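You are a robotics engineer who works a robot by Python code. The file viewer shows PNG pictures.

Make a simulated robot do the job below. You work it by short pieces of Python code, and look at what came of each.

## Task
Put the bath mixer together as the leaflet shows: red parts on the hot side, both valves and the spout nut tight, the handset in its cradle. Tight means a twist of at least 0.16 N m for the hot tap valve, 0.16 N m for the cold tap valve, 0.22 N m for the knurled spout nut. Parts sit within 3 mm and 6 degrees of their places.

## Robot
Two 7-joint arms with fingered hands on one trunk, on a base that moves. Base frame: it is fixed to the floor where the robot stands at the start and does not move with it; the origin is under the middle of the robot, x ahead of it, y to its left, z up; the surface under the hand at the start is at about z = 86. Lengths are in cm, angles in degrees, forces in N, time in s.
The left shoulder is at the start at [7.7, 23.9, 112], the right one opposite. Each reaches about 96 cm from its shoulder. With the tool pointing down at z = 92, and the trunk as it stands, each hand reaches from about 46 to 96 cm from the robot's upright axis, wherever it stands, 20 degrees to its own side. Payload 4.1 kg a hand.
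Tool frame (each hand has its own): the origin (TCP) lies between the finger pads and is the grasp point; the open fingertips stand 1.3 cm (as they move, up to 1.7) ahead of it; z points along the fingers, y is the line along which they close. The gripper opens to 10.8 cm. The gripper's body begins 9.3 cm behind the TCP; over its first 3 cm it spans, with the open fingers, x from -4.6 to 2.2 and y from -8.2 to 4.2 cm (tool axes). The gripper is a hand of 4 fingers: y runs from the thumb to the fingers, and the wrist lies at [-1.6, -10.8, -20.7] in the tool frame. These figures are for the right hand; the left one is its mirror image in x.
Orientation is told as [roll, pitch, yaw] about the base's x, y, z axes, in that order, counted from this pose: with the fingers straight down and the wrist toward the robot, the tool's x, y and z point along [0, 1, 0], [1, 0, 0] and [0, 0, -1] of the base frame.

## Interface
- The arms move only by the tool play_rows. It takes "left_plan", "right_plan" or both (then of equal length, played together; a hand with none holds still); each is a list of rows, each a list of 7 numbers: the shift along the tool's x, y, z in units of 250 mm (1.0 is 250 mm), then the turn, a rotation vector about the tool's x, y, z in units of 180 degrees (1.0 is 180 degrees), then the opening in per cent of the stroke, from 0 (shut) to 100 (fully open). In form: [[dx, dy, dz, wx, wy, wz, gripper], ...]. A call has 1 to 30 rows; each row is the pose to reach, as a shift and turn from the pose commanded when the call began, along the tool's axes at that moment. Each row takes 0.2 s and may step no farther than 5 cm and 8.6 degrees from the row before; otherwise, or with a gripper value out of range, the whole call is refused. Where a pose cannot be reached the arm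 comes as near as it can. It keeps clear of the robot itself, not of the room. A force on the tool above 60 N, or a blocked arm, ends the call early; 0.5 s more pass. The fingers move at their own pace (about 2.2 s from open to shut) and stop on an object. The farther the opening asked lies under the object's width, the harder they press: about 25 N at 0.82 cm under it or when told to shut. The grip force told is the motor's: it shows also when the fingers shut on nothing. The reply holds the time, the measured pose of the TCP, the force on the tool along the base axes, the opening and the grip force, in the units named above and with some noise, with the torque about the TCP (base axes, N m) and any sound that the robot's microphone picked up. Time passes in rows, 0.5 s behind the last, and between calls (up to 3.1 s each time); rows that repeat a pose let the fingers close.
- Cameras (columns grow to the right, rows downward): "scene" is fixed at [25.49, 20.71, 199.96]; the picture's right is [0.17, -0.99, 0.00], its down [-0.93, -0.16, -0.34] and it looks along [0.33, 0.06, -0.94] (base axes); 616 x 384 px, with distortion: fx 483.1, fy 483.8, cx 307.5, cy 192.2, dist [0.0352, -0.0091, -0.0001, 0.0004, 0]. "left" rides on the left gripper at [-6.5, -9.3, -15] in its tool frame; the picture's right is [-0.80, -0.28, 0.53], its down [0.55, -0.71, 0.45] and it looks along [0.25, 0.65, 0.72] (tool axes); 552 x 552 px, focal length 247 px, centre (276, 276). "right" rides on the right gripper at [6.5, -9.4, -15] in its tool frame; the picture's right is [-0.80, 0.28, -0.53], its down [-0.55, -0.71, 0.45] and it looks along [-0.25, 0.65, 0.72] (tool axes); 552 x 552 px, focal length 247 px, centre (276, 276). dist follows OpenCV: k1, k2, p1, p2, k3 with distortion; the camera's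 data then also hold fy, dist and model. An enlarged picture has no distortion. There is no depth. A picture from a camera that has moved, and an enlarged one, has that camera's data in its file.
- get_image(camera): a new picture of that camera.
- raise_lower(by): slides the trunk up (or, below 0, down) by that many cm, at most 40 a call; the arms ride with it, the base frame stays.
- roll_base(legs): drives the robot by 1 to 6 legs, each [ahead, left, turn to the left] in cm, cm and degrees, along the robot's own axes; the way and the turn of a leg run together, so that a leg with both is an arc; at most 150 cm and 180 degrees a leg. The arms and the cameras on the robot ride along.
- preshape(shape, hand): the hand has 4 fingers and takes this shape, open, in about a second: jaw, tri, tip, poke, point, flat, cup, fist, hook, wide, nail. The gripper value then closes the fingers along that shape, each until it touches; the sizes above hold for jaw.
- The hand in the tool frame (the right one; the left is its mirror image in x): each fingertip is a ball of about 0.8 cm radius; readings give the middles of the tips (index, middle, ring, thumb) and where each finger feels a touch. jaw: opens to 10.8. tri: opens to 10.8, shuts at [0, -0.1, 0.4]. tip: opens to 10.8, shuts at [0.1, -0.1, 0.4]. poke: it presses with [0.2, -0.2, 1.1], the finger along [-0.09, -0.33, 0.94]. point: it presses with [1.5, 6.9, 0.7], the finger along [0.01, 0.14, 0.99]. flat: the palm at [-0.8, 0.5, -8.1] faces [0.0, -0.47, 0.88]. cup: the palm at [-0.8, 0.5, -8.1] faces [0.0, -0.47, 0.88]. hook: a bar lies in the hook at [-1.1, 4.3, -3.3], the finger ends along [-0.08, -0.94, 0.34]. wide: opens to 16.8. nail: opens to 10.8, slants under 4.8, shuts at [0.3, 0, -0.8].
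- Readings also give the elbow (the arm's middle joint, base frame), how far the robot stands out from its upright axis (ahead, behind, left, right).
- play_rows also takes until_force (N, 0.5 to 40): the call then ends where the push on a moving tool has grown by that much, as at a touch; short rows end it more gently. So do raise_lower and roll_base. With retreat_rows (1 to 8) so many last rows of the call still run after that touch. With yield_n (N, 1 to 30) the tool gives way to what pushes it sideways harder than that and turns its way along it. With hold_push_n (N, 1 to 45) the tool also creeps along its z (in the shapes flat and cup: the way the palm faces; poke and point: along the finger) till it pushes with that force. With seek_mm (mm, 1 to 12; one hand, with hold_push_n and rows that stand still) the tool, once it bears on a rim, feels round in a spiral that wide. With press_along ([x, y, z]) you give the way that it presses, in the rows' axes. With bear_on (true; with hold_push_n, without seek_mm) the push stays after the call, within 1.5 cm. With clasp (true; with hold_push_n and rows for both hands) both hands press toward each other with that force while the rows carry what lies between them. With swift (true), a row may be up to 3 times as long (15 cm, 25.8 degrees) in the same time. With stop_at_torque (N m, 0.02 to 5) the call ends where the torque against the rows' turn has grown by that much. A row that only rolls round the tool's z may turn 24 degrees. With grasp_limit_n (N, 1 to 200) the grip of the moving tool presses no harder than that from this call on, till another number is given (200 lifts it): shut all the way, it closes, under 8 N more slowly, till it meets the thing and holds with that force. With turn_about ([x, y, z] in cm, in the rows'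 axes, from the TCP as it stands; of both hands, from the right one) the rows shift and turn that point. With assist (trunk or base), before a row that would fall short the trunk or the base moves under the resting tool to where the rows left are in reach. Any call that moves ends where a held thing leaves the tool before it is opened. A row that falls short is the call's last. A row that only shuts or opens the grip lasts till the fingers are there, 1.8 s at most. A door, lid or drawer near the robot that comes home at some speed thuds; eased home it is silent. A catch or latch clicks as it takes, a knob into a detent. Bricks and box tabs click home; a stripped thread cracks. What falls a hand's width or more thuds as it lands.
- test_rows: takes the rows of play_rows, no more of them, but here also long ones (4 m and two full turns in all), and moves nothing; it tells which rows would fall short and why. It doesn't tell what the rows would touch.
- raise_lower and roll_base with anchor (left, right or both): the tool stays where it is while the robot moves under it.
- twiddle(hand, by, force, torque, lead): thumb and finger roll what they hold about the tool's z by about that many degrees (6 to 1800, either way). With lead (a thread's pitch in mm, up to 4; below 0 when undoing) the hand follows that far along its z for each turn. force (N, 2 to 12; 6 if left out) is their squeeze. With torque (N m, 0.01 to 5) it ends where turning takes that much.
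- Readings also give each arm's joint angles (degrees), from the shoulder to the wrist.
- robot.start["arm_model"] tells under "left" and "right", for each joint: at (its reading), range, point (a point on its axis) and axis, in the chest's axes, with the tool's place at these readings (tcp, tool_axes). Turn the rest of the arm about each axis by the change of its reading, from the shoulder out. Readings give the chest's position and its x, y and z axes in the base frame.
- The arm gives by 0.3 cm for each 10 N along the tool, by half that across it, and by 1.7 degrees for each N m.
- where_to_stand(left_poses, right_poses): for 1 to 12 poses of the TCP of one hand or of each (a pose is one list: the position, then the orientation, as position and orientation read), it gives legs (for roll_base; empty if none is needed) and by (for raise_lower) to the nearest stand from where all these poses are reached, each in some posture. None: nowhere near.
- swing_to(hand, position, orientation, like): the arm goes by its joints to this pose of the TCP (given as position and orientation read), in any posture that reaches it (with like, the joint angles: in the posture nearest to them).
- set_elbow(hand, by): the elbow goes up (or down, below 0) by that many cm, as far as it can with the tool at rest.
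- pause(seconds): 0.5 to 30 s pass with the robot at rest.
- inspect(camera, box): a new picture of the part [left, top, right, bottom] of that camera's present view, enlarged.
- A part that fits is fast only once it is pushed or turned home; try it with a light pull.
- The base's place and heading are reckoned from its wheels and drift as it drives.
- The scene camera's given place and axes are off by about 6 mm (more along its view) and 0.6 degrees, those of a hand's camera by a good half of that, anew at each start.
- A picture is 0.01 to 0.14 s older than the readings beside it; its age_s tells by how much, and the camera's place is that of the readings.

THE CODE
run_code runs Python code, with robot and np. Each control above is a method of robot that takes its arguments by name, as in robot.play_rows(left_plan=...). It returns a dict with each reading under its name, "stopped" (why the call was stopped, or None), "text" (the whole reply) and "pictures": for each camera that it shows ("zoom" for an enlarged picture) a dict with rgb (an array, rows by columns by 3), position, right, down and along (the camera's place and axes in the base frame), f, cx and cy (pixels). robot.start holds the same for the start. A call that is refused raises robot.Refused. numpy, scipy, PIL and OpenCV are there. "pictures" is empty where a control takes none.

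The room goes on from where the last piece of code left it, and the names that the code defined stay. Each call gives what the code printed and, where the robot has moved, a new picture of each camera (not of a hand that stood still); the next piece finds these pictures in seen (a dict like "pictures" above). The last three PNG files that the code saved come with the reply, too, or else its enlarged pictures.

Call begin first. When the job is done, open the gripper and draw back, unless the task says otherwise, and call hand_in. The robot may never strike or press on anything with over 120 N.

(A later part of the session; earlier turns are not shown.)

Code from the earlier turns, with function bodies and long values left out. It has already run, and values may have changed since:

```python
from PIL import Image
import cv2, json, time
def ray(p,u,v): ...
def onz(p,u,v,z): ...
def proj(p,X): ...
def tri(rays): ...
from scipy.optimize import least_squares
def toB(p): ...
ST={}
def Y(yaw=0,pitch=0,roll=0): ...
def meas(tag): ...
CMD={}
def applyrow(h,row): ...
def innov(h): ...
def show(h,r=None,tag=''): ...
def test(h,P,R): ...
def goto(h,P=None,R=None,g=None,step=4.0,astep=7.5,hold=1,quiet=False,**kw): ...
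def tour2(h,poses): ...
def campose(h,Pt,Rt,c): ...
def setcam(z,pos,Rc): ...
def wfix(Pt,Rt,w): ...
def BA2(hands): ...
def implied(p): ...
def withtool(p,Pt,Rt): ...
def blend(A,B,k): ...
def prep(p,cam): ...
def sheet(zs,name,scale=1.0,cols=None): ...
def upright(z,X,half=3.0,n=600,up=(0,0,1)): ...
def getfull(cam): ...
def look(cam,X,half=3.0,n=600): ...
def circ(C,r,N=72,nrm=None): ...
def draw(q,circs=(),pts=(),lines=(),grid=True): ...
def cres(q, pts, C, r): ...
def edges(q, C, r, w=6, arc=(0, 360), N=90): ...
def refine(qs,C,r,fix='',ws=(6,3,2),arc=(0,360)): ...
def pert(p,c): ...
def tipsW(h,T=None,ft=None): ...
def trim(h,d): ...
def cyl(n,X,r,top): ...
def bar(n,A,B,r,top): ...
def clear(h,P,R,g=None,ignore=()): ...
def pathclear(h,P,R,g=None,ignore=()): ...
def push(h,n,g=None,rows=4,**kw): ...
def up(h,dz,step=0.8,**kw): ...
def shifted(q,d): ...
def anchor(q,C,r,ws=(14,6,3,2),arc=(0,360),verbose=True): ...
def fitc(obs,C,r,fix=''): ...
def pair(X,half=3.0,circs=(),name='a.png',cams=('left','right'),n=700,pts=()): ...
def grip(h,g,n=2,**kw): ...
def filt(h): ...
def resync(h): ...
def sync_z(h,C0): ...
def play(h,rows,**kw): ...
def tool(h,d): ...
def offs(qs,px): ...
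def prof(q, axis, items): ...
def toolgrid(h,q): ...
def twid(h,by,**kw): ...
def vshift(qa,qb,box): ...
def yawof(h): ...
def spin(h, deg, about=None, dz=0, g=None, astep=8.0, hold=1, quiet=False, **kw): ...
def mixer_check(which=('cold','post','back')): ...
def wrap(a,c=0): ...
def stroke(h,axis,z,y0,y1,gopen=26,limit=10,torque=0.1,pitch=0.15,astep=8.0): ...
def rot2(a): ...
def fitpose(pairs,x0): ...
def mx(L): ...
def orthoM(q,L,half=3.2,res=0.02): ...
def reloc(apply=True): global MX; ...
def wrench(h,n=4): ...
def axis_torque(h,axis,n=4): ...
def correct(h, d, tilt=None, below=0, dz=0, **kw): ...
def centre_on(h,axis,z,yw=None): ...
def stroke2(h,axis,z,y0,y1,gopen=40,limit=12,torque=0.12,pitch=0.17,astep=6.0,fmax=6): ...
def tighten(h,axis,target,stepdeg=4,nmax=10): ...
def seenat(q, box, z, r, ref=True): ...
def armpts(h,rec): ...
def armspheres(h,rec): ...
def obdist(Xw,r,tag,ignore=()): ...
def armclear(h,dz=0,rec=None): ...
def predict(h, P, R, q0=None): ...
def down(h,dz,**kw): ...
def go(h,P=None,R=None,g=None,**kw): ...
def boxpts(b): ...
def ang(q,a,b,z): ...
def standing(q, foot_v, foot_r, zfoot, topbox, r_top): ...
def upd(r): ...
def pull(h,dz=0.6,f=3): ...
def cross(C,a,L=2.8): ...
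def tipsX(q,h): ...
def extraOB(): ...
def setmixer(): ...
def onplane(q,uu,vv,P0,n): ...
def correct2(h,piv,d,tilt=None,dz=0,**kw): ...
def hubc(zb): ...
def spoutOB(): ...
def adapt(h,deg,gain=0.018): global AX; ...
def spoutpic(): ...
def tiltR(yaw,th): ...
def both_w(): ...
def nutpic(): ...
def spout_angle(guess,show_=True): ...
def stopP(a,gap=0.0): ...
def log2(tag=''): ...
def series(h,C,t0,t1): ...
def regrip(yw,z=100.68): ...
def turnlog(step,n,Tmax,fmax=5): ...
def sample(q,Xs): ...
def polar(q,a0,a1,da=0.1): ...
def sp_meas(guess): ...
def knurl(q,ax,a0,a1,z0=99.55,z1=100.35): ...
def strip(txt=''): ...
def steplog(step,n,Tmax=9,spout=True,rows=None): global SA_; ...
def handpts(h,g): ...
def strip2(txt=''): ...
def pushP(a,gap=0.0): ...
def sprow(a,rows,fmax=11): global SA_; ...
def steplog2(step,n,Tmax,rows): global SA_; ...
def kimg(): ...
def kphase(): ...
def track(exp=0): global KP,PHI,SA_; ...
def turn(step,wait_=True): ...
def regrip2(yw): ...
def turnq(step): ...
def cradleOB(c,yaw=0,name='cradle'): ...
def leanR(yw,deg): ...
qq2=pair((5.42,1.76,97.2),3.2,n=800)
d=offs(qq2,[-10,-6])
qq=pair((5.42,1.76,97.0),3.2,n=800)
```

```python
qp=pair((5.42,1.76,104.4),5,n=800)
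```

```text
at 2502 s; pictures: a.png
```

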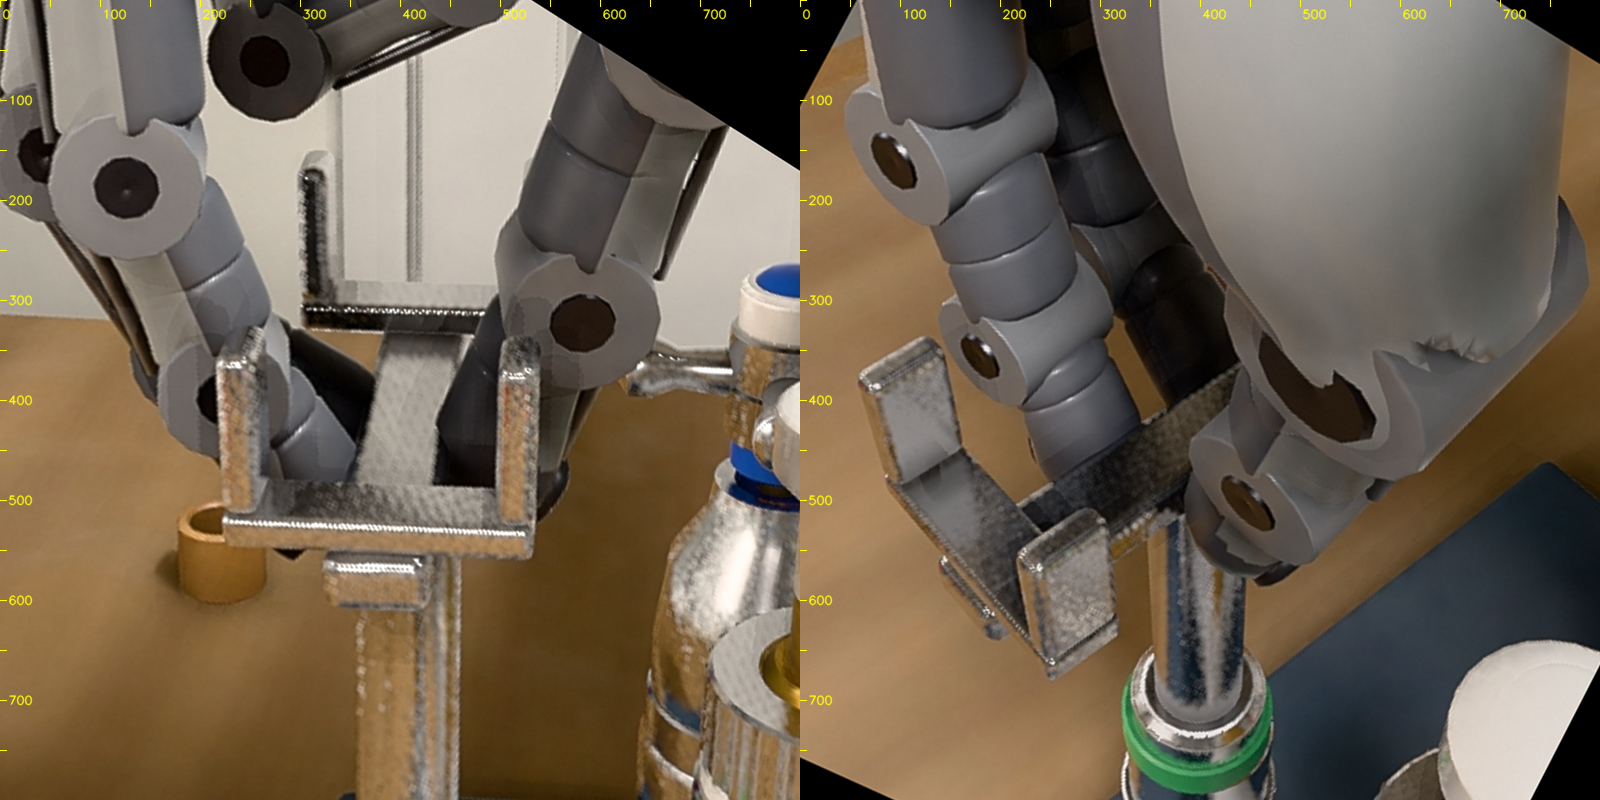

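```python
A,e1=tri([ray(qp[0],241,346),ray(qp[1],101,363)]); B,e2=tri([ray(qp[0],519,355),ray(qp[1],262,540)]); print(A,B,e1,e2)
zt=(A[2]+B[2])/2
Cc=onz(qp[0],316,163,zt); A2=onz(qp[0],241,346,zt)
y1=np.degrees(np.arctan2((A-B)[1],(A-B)[0])); y2=np.degrees(np.arctan2(-(A2-Cc)[0],(A2-Cc)[1])); print(y1,y2)
if abs((y1+y2)/2-3.1)<1.5:
    push('right',8,rows=10)
    print(wrench('right',2))
```

```text
[  6.63   5.01 106.41] [  3.63   4.88 106.43] [0.05778852788874001, 0.05778852788875026] [0.07524298226721299, 0.07524298226721683]
2.423134669991302 2.908676208024584
   *** 2504.2 ['heard: snap']
push R cmd [  5.37   1.92 104.19] [-0.2  1.1 -0.1] rd-cmd [ 0.   -0.01  0.  ] [-0. -0. -0.] F [ 1.6 -1.2  6.6] M [ 0.01 -0.   -0.02] w 0.65 gf 14.4 t 2504.2 >> right_mean force: [1.83, -1.19, 6.22] | right_touch: [[0.98, 0.52, 0.47], [-0.96, 0.56, 0.42], -, [0.02, -0.7, 0.41]] | heard: snap
(array([ 2.15, -1.16,  6.03]), array([-0.03,  0.02,  0.01]))
at 2505 s; pictures: scene
```

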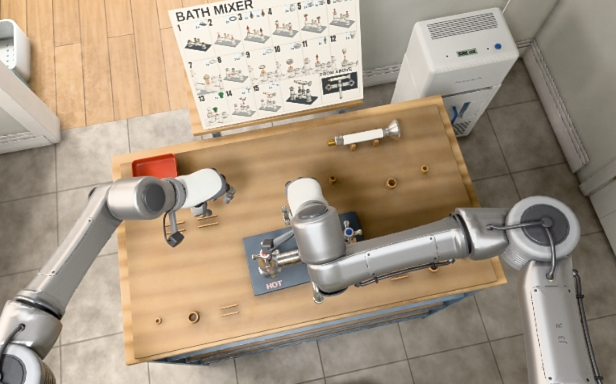

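```python
up('right',0.2,step=0.05); print(wrench('right',2))
grip('right',16,2)
resync('right')
up('right',7,step=0.5,until_force=2.5)
qp=pair((5.42,1.76,101.5),6.5,n=800)
```

```text
R cmd [  5.37   1.92 104.39] [-0.2  1.1 -0.1] rd-cmd [ 0.   -0.01 -0.16] [-0.1  0.2  0.1] F [ 0.8 -1.1  3.8] M [-0.02  0.02  0.03] w 0.5 gf 13.5 t 2506.9 >> right_touch: [[0.96, 0.48, 0.48], [-0.88, 0.58, 0.42], -, [0.04, -0.74, 0.4]]
(array([ 1.4 , -1.28,  4.12]), array([ 0.02, -0.02,  0.03]))
grip R cmd [  5.37   1.92 104.39] [-0.2  1.1 -0.1] rd-cmd [ 0.09 -0.13 -0.15] [-0.2  0.3 -0.1] F [-0.3  0.3  0.3] M [-0.01 -0.04  0.03] w 1.75 gf 0.1 t 2510.4 >> right_mean force: [0.19, -0.13, 0.1]
 R cmd [  5.35   1.86 111.12] [-0.4  1.4 -0.2] rd-cmd [-0.12  0.07 -0.11] [0. 0. 0.] F [-0.1  0.3  0.2] M [0.02 0.02 0.01] w 1.72 gf 0.1 t 2513.8
at 2514 s; pictures: scene, right, a.png
```

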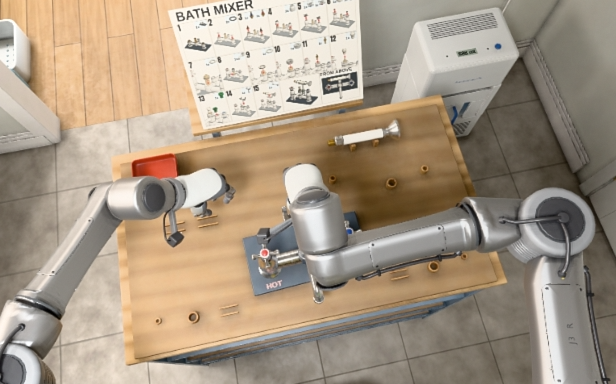

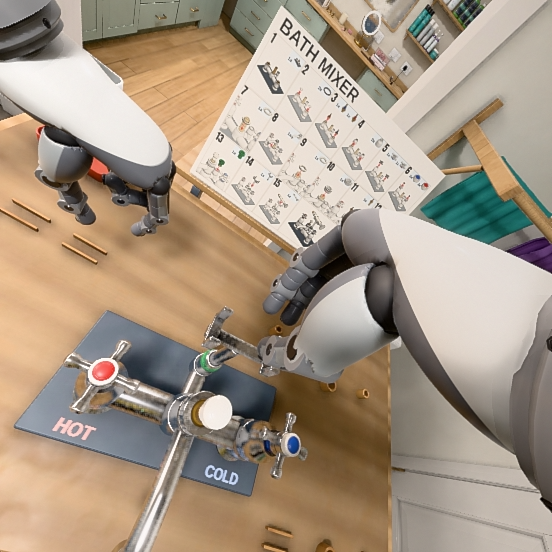

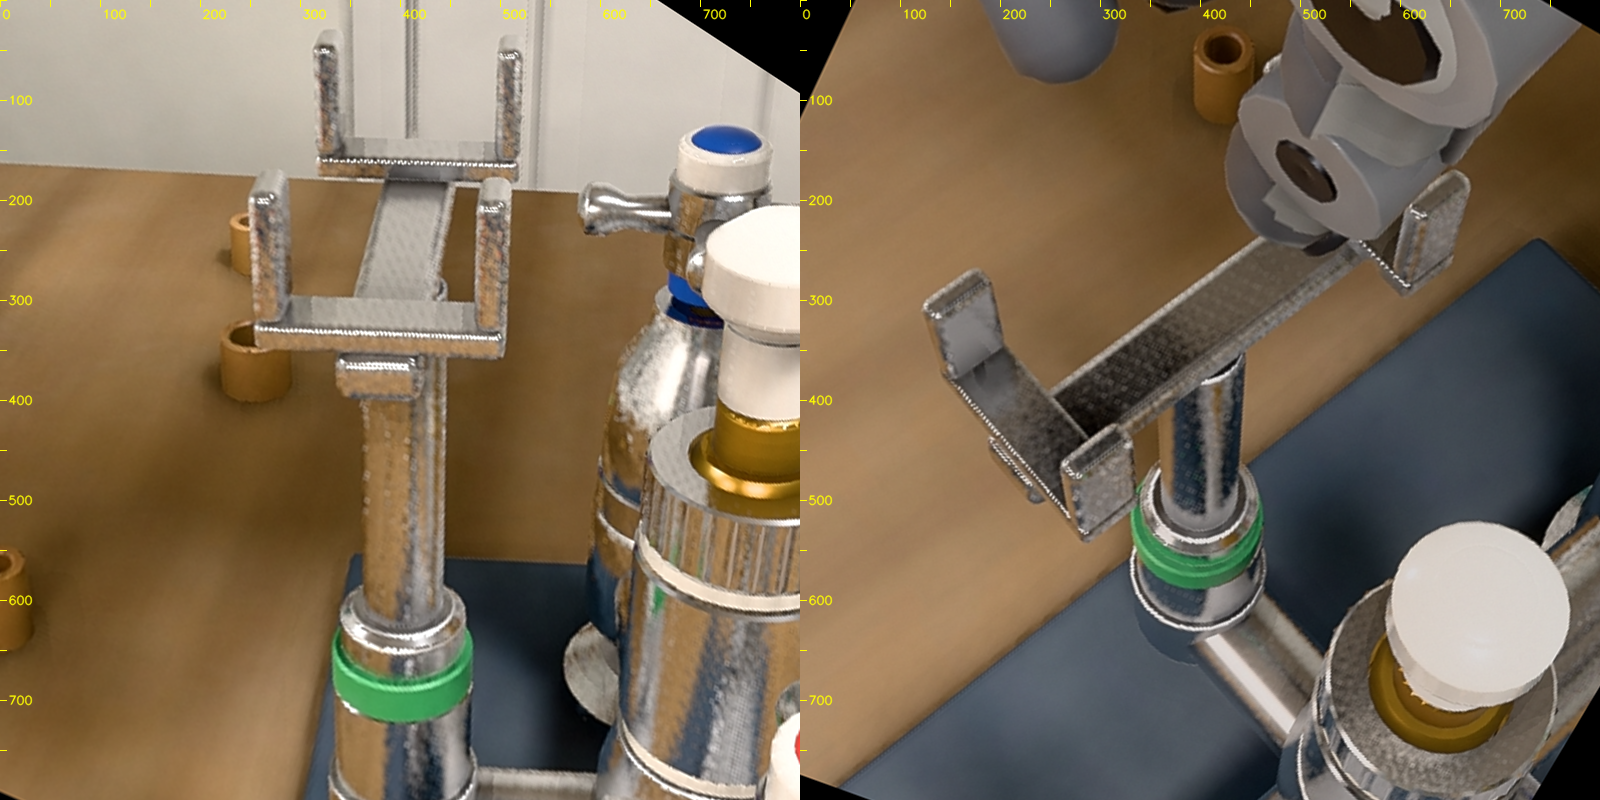

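```python
A,e1=tri([ray(qp[0],268,184),ray(qp[1],156,290)]); B,e2=tri([ray(qp[0],494,192),ray(qp[1],296,448)]); D,e3=tri([ray(qp[0],511,45),ray(qp[1],637,193)]); print(A,B,D,e1,e2,e3)
print('yaw',np.degrees(np.arctan2((A-B)[1],(A-B)[0])),np.degrees(np.arctan2(-(B-D)[0],(B-D)[1])))
CRM=(A+D)/2; print(CRM)
cradleOB(CRM,3.0,'cradleM')
grip('right',45,1)
go('right',(18,-8,113),Y(10))
go('right',(24,-17,108),Y(10))
# leaflet
z=robot.inspect(camera='right',box=[150,30,330,210])['pictures']['zoom']['rgb']
Image.fromarray(z).save('a.png')
```

```text
[  6.77   4.8  106.5 ] [  3.78   4.65 106.5 ] [  4.06  -1.31 106.49] [0.03228569536975743, 0.03228569536974224] [0.02303519510110486, 0.023035195101110552] [0.018832328450316987, 0.01883232845031087]
yaw 2.793053210597057 2.665574643297289
[  5.41   1.74 106.5 ]
grip R cmd [  5.35   1.86 111.12] [-0.4  1.4 -0.2] rd-cmd [-0.12  0.08 -0.13] [0. 0. 0.] F [ 0.7  0.2 -0.6] M [ 0.02  0.02 -0.01] w 4.59 gf 0.1 t 2514.9 >> right_mean force: [-0.23, 0.36, 0.05]
 R cmd [ 17.99  -7.99 113.04] [ 0. -0. 10.] rd-cmd [-0.02  0.01  0.08] [ 0.3 -0.   0.2] F [ 0.4  0.  -0.3] M [-0.03  0.03  0.02] w 4.6 gf 0.1 t 2516.6 
 R cmd [ 23.99 -17.02 108.04] [ 0. -0. 10.] rd-cmd [-0.04 -0.05  0.1 ] [ 0.3 -0.   0.2] F [0.  1.2 0.1] M [0.   0.   0.01] w 4.6 gf 0.1 t 2517.7
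at 2518 s; pictures: scene, right, a.png
```

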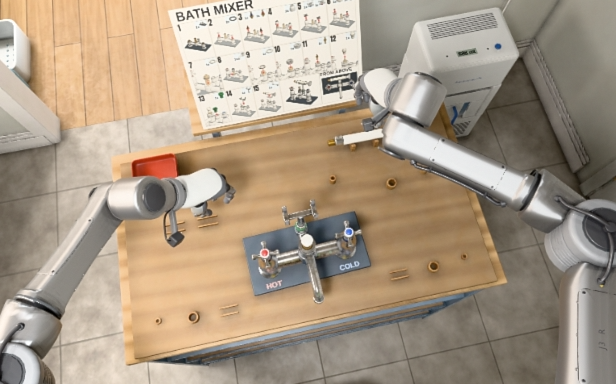

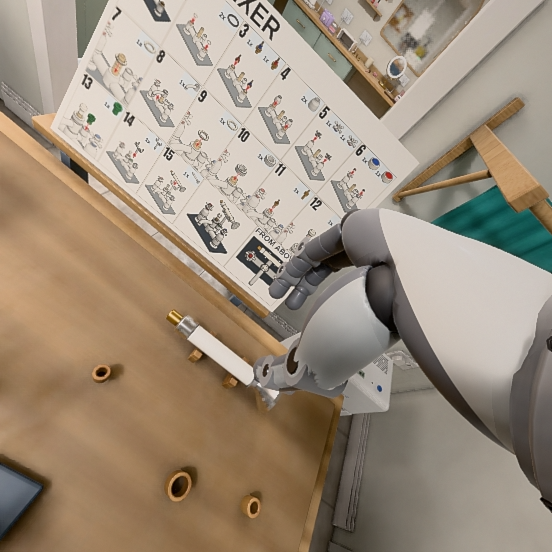

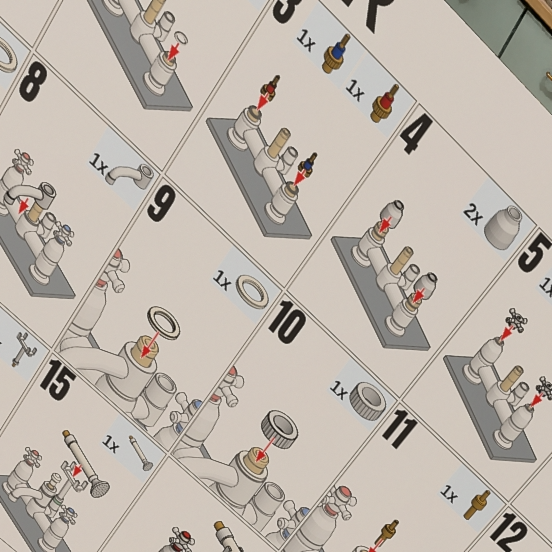

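```python
go('right',(25,-27,106),Y(10))
p=robot.get_image(camera='right')['pictures']['right']['rgb']
Image.fromarray(p).resize((1104,1104)).save('a.png')
```

```text
R cmd [ 25.   -26.97 105.97] [ 0. -0. 10.] rd-cmd [-0.02  0.12 -0.1 ] [ 0.3 -0.   0.2] F [-0.2 -0.6  1.1] M [ 0.03  0.01 -0.03] w 4.6 gf 0.1 t 2519.7
at 2520 s; pictures: scene, right, a.png
```

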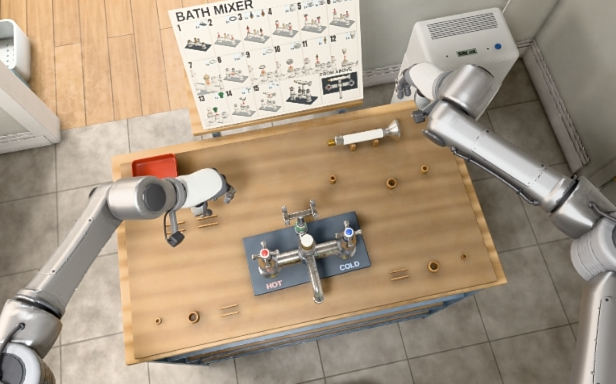

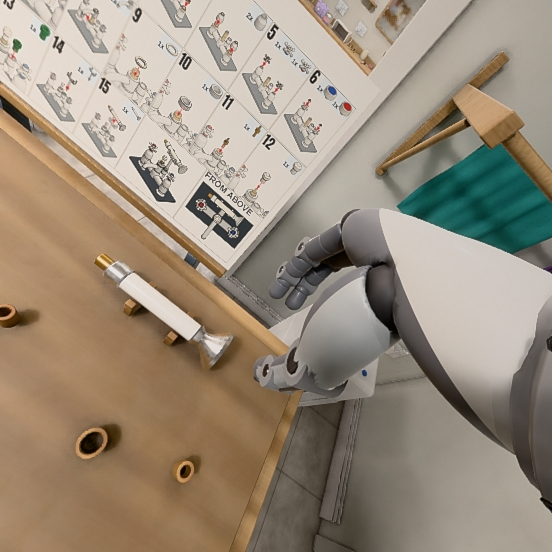

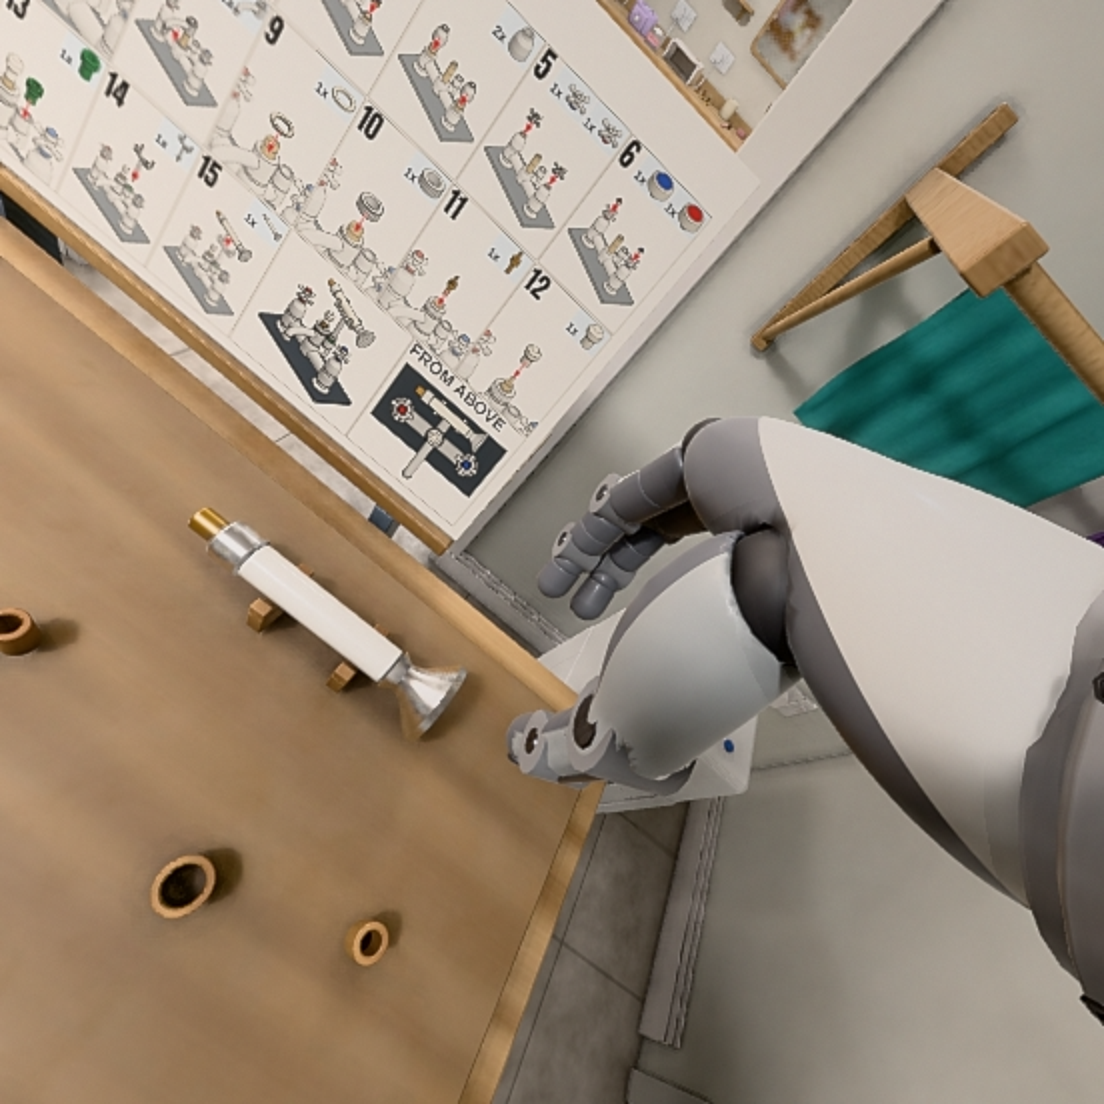

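```python
zr=robot.inspect(camera='right',box=[174,168,266,260])['pictures']['zoom']['rgb']
zs=robot.inspect(camera='scene',box=[290,60,392,124])['pictures']['zoom']['rgb']
sheet([cv2.resize(zr,None,fx=1.6,fy=1.6,interpolation=cv2.INTER_CUBIC),cv2.resize(zs,None,fx=1.6,fy=1.6,interpolation=cv2.INTER_CUBIC)],'a.png')
```

```text
at 2520 s; pictures: a.png
```

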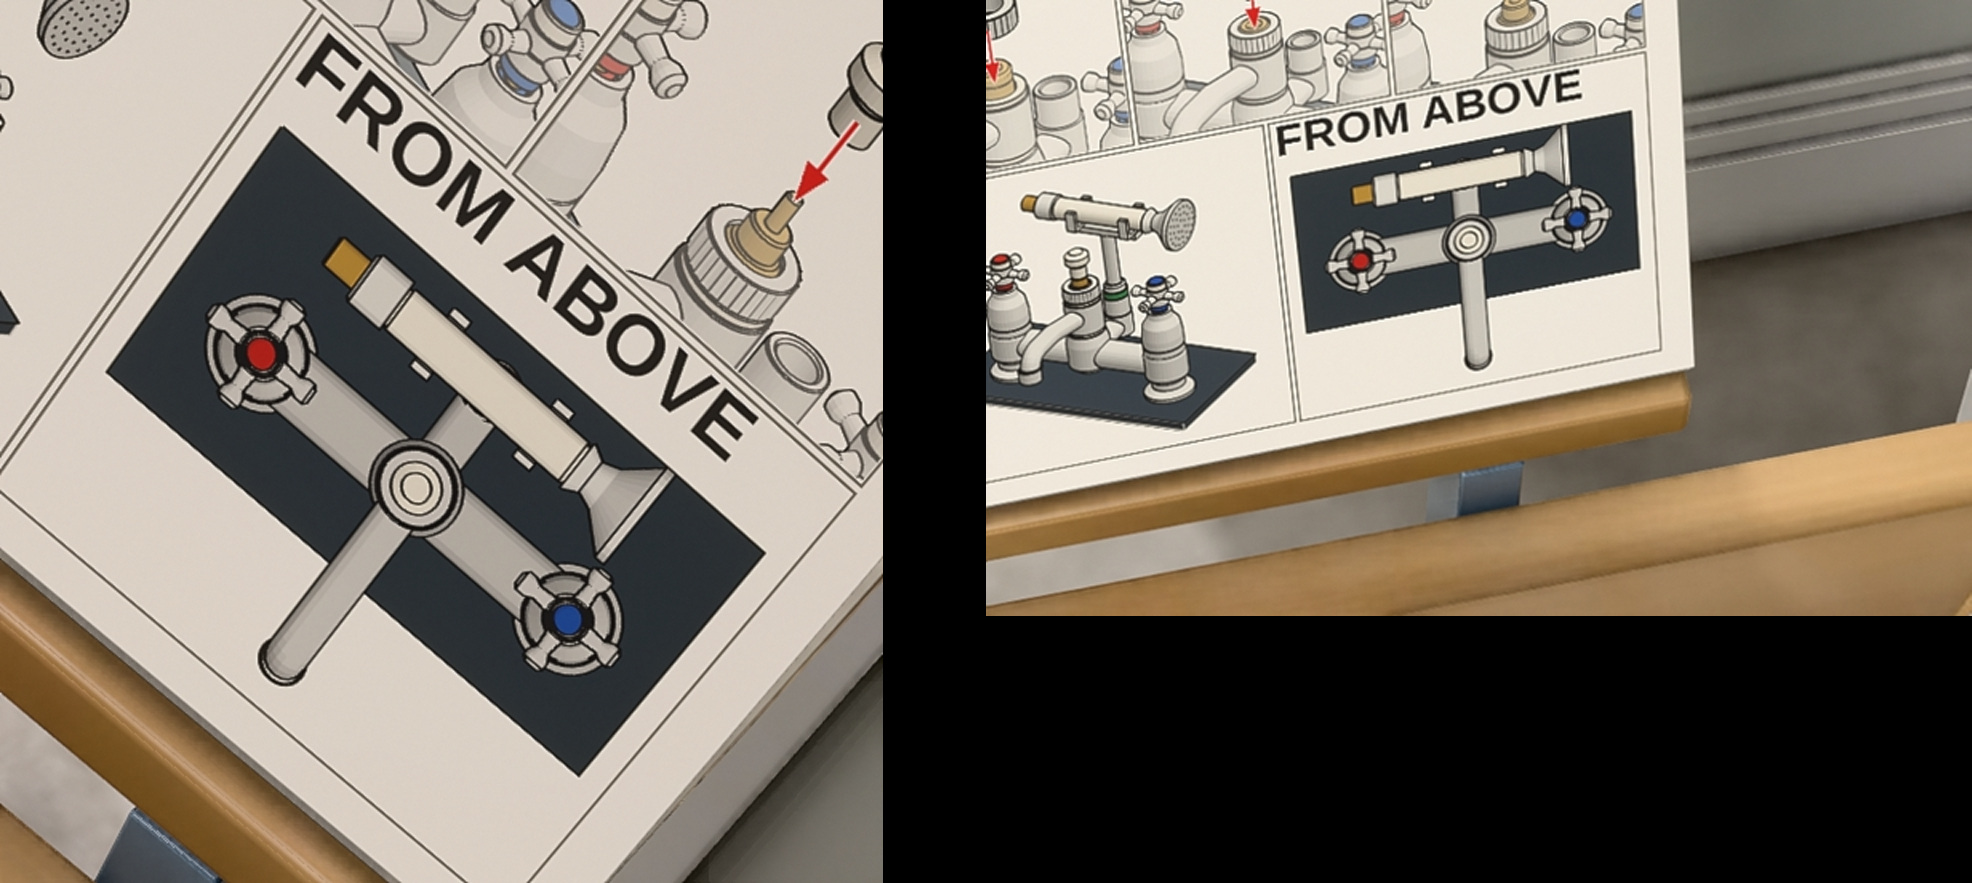

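```python
im=cv2.resize(zr,None,fx=1.6,fy=1.6,interpolation=cv2.INTER_CUBIC)
src=np.float32([[283,126],[766,552],[579,776],[106,372]]); dst=np.float32([[50,150],[1250,150],[1250,750],[50,750]])
Hh=cv2.getPerspectiveTransform(src,dst); rect=cv2.warpPerspective(im,Hh,(1300,800),flags=cv2.INTER_CUBIC)
qd={'rgb':rect}; r1=draw(qd)
q=look('right',(27.25,-18.3,89.6),11,1200); qs=look('scene',(27.25,-18.3,89.6),11,1200)
def orthoW(q,z,a0,l0,w,h,s):
    U,V=np.meshgrid(np.arange(w),np.arange(h)); X=np.stack([a0-V*s,l0-U*s,np.full(U.shape,z,float)],-1).reshape(-1,3)
    p=proj(q,X).reshape(h,w,2).astype(np.float32); return cv2.remap(q['rgb'],p[...,0],p[...,1],cv2.INTER_CUBIC)
o1=orthoW(q,89.6,31.5,-6,1300,420,0.02); o2=orthoW(qs,89.6,31.5,-6,1300,420,0.02)
Image.fromarray(np.vstack([r1,draw({'rgb':o1}),draw({'rgb':o2})])).save('a.png')
```

```text
at 2520 s; pictures: a.png
```

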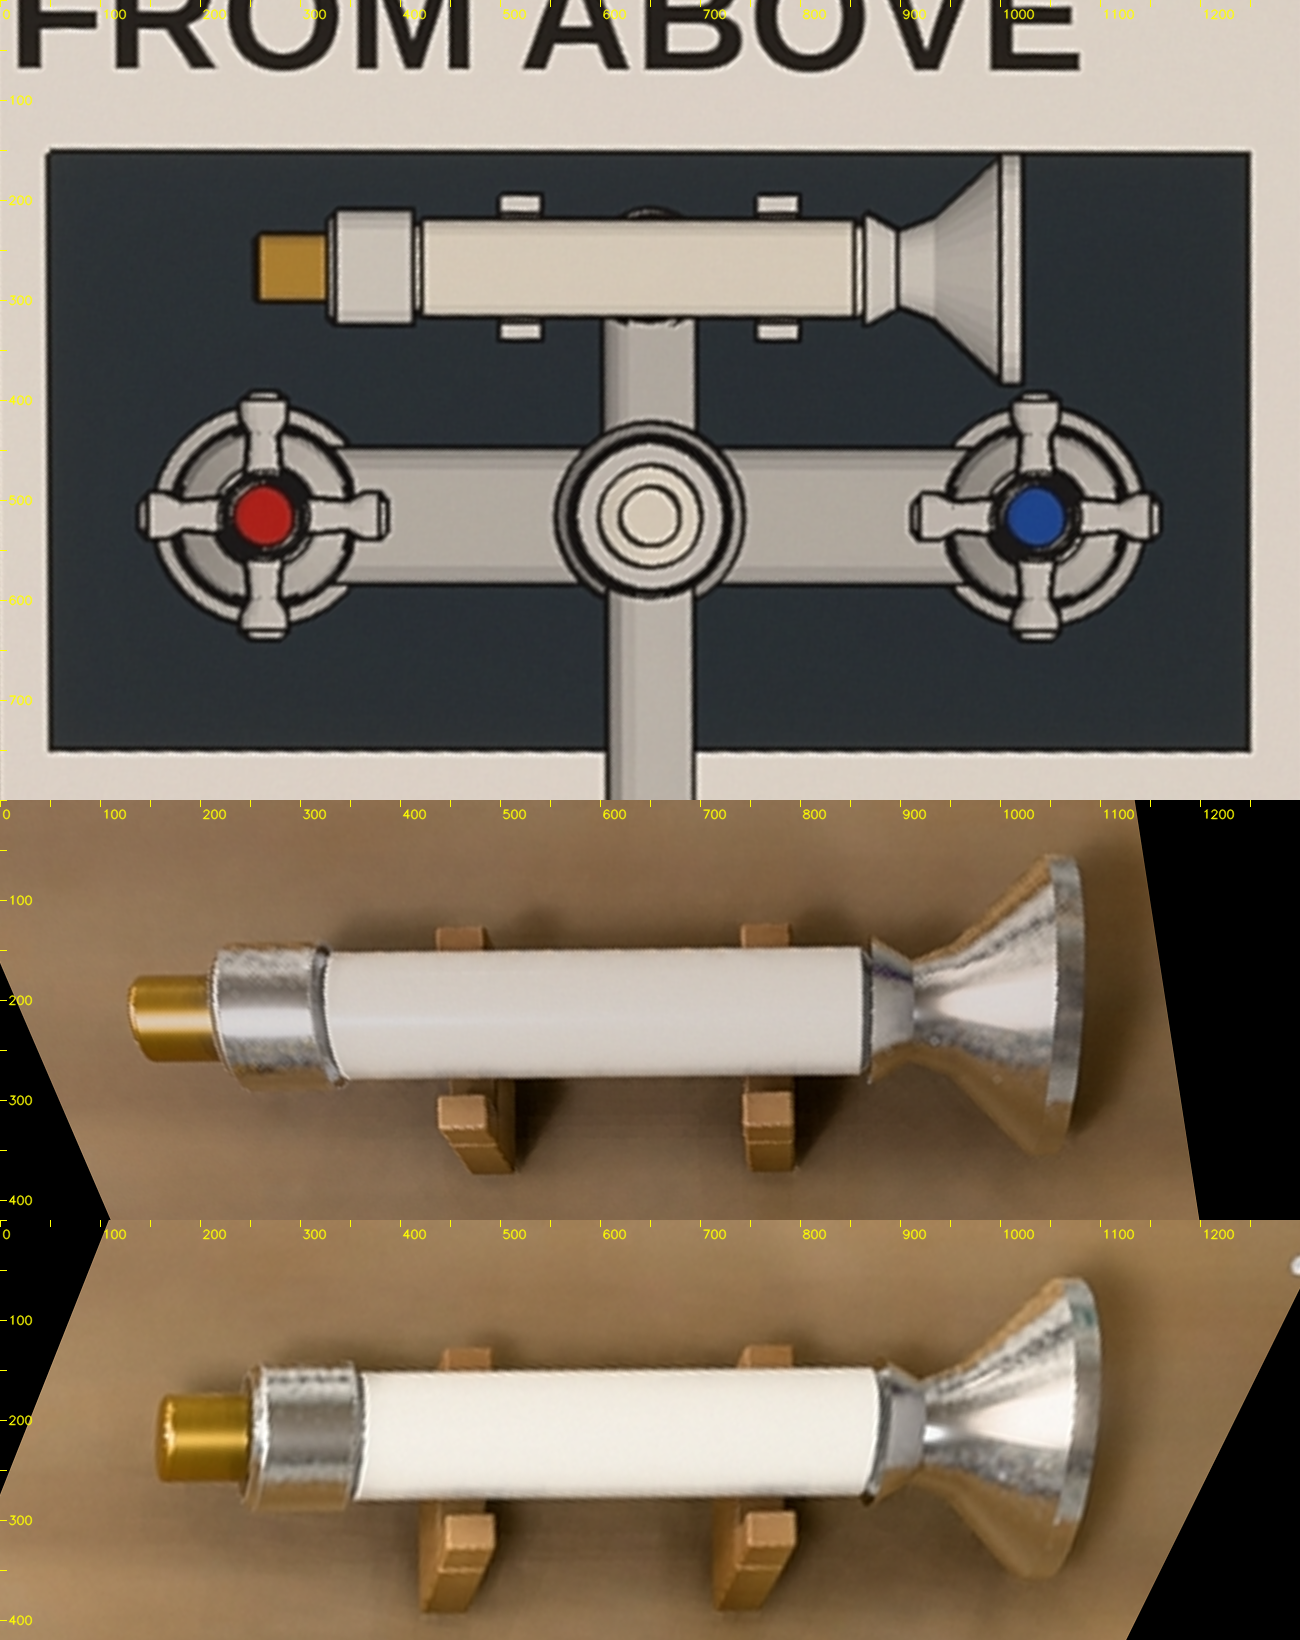

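```python
P=np.array([27.26,-18.4,90.3]); rec,e=predict('right',P,Y(0.5)); print(armclear('right',rec=rec),e,clear('right',P,Y(0.5),g=36,ignore=('handset',)),test('right',P,Y(0.5)).split('\n')[0])
go('left',(20,14,106),Y(-60))
P=np.array([26,2,100.]); rec,e=predict('left',P,Y(-62)); print(armclear('left',rec=rec),e)
go('left',P,Y(-62))
print(armclear('left'),ST['left_joint angles'])
grip('right',36,1)
go('right',(27.26,-18.4,100),Y(0.5))
go('right',(27.26,-18.4,95),Y(0.5),step=1.5)
qq=pair((27.26,-17.5,90),10.5,n=900)
```

```text
[(8.59, 'cold', 'forearm'), (10.57, 'cradleM', 'disc')] 6.61420197154273e-13 [(1.44, 'rest2', 'thumb'), (1.67, 'rest1', 'thumb'), (7.88, 'green', 'thumb2')] every row is in reach
 L cmd [ 20.01  13.99 106.03] [ -0.  -0. -60.] rd-cmd [ 0.06 -0.04  0.13] [-0.3  0.1 -0.1] F [ 0.8 -0.2  0.2] M [-0.01  0.01  0.03] w 3.21 gf 0.1 t 2521.0 
[(16.08, 'hot', 'elbow'), (16.29, 'cradleM', 'housing')] 25.17416446995502
Traceback (most recent call last):
  File "code267", line 4, in <module>
    go('left',P,Y(-62))
    ~~^^^^^^^^^^^^^^^^^
  File "code80", line 48, in go
    return _go(h,P,R,g,**kw)
  File "code30", line 47, in go
    if 'every row' not in t: raise RuntimeError(t.split('\n')[0])
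                             ^^^^^^^^^^^^^^^^^^^^^^^^^^^^^^^^^^^^
RuntimeError: left hand would fall short: row 2 (row 2: the arm is stretched; short by 2.9 cm and 0.0 degrees; the last pose is in reach with the trunk moved by -5.0 cm; with assist the robot looks for a place from which the rows are in reach)
at 2521 s; pictures: scene, left
```

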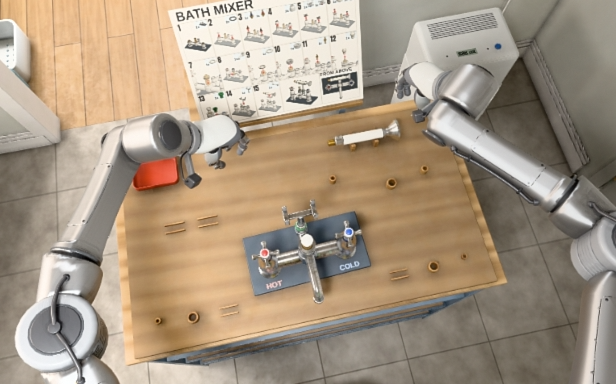

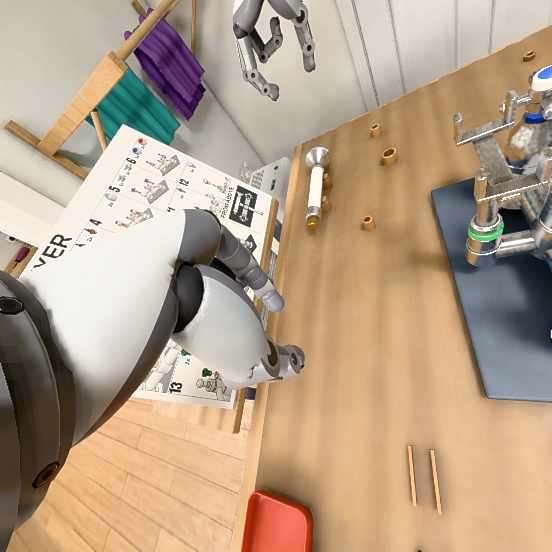

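```python
go('left',(21,4,101),Y(-62))
print(armclear('left'),ST['left_joint angles'])
grip('right',36,1)
go('right',(27.26,-18.4,100),Y(0.5))
go('right',(27.26,-18.4,95),Y(0.5),step=1.5)
print(armclear('right'),ST['right_joint angles'])
qq=pair((27.26,-17.5,90),10.5,n=900)
```

```text
L cmd [ 21.03   3.99 101.01] [  0.  -0. -62.] rd-cmd [ 0.12 -0.04  0.02] [-0.2 -0.2  0. ] F [-0.8 -0.5 -0.8] M [0.02 0.   0.01] w 3.21 gf 0.0 t 2522.3 
[(16.32, 'cradleM', 'housing'), (19.64, 'hot', 'forearm')] [82.0, 30.4, -86.1, 40.2, -52.5, 50.0, 129.4]
grip R cmd [ 25.   -26.97 105.97] [ 0. -0. 10.] rd-cmd [ 0.05 -0.01  0.07] [ 0.3 -0.   0.2] F [0.4 1.6 0.3] M [-0.02  0.02 -0.01] w 3.97 gf 0.1 t 2523.2 >> right_mean force: [0.01, 0.31, -0.05]
 R cmd [ 27.29 -18.39 100.02] [-0.  -0.   0.5] rd-cmd [0.14 0.03 0.08] [-0.1 -0.2  0.2] F [ 0.2  1.  -0.5] M [-0.03  0.    0.03] w 3.97 gf 0.1 t 2524.2 
 R cmd [ 27.29 -18.4   94.99] [ 0.  -0.   0.5] rd-cmd [ 0.17  0.   -0.07] [ 0.  -0.3  0.3] F [0.3 0.3 0.5] M [ 0.02 -0.01 -0.03] w 3.97 gf 0.0 t 2525.6 
[(11.52, 'cold', 'forearm'), (11.82, 'cradleM', 'disc')] [71.5, 36.4, -75.7, 65.0, 52.6, -52.2, 55.2]
at 2526 s; pictures: scene, right, left, a.png
```

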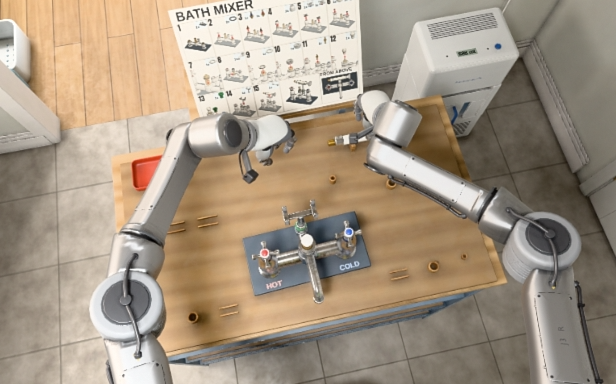

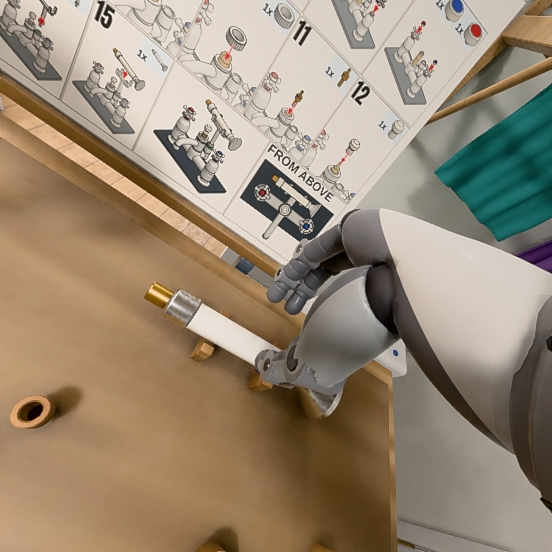

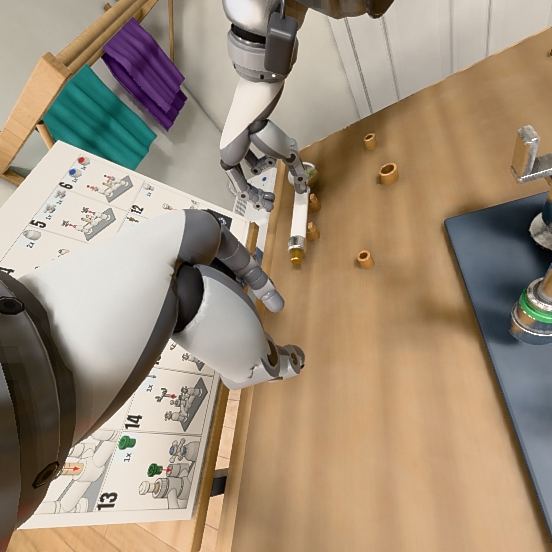

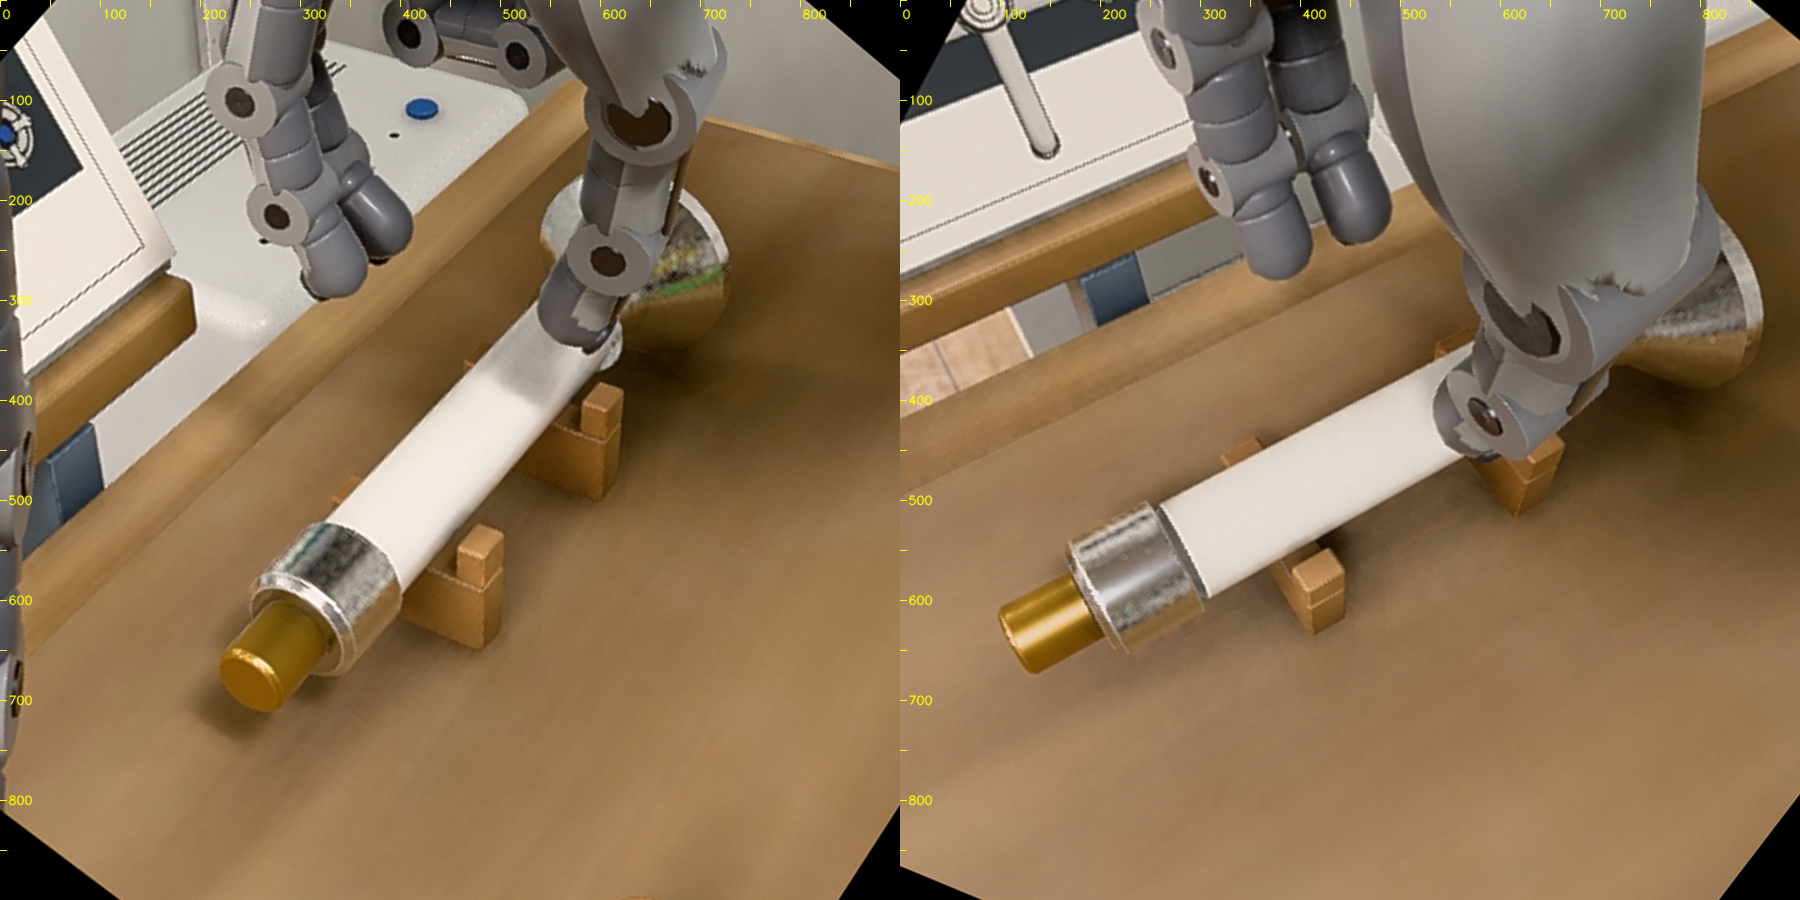

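```python
HP=[(-9.13,0.68),(-9.03,0.78),(-7.5,0.78),(-7.5,1.15),(-7.35,1.3),(-5.5,1.3),(-5.31,1.14),(4.73,1.14),(5.0,1.3),(5.78,0.85),(8.2,2.65),(8.65,2.65)]
def hax(x):  # x: centre(3), yaw, pitch (head up +)
    yw,pt=np.radians(x[3:5]); return np.array([np.sin(yw)*np.cos(pt),-np.cos(yw)*np.cos(pt),np.sin(pt)])
def hcircs(x,sel=None):
    u=hax(x); return [(x[:3]+u*s,r,u) for i,(s,r) in enumerate(HP) if sel is None or i in sel]
def linedist(q,uv,x):
    o,d=ray(q,*uv); u=hax(x); n=np.cross(d,u); n/=np.linalg.norm(n); return abs((x[:3]-o)@n)
def hfit(sil,pts,x0):
    # sil: (q,(u,v),r) outline points; pts: (q,(u,v),s) points on the axis
    def f(x):
        e=[linedist(q,uv,x)-r for q,uv,r in sil]
        for q,uv,s in pts:
            o,d=ray(q,*uv); X=x[:3]+hax(x)*s; w=np.cross(X-o,d); e+=list(w)
        return e
    s=least_squares(f,x0); return s.x,np.round(s.fun,2)
L,Rq=qq
sil=[(L,(340,511),1.14),(L,(520,317),1.14),(L,(410,578),1.14),(L,(590,372),1.14),(Rq,(280,497),1.14),(Rq,(520,369),1.14),(Rq,(325,589),1.14),(Rq,(550,464),1.14)]
pts=[(L,(250,681),-9.13),(Rq,(117,641),-9.13)]
HS,e=hfit(sil,pts,np.array([27.26,-18.3,89.8,0.5,0])); print(HS,e)
print(tri([ray(L,481,538),ray(Rq,419,566)]))
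sheet([draw(q,hcircs(HS,(0,4,5,7,11))) for q in qq],'a.png')
```

```text
[ 26.85 -18.27  90.29  -0.24   1.57] [-0.08 -0.02 -0.1  -0.06 -0.05 -0.01  0.02  0.02 -0.01 -0.03  0.01  0.   -0.01 -0.  ]
(array([ 25.2 , -15.46,  89.77]), [0.016039797002899096, 0.016039797002907735])
at 2526 s; pictures: a.png
```

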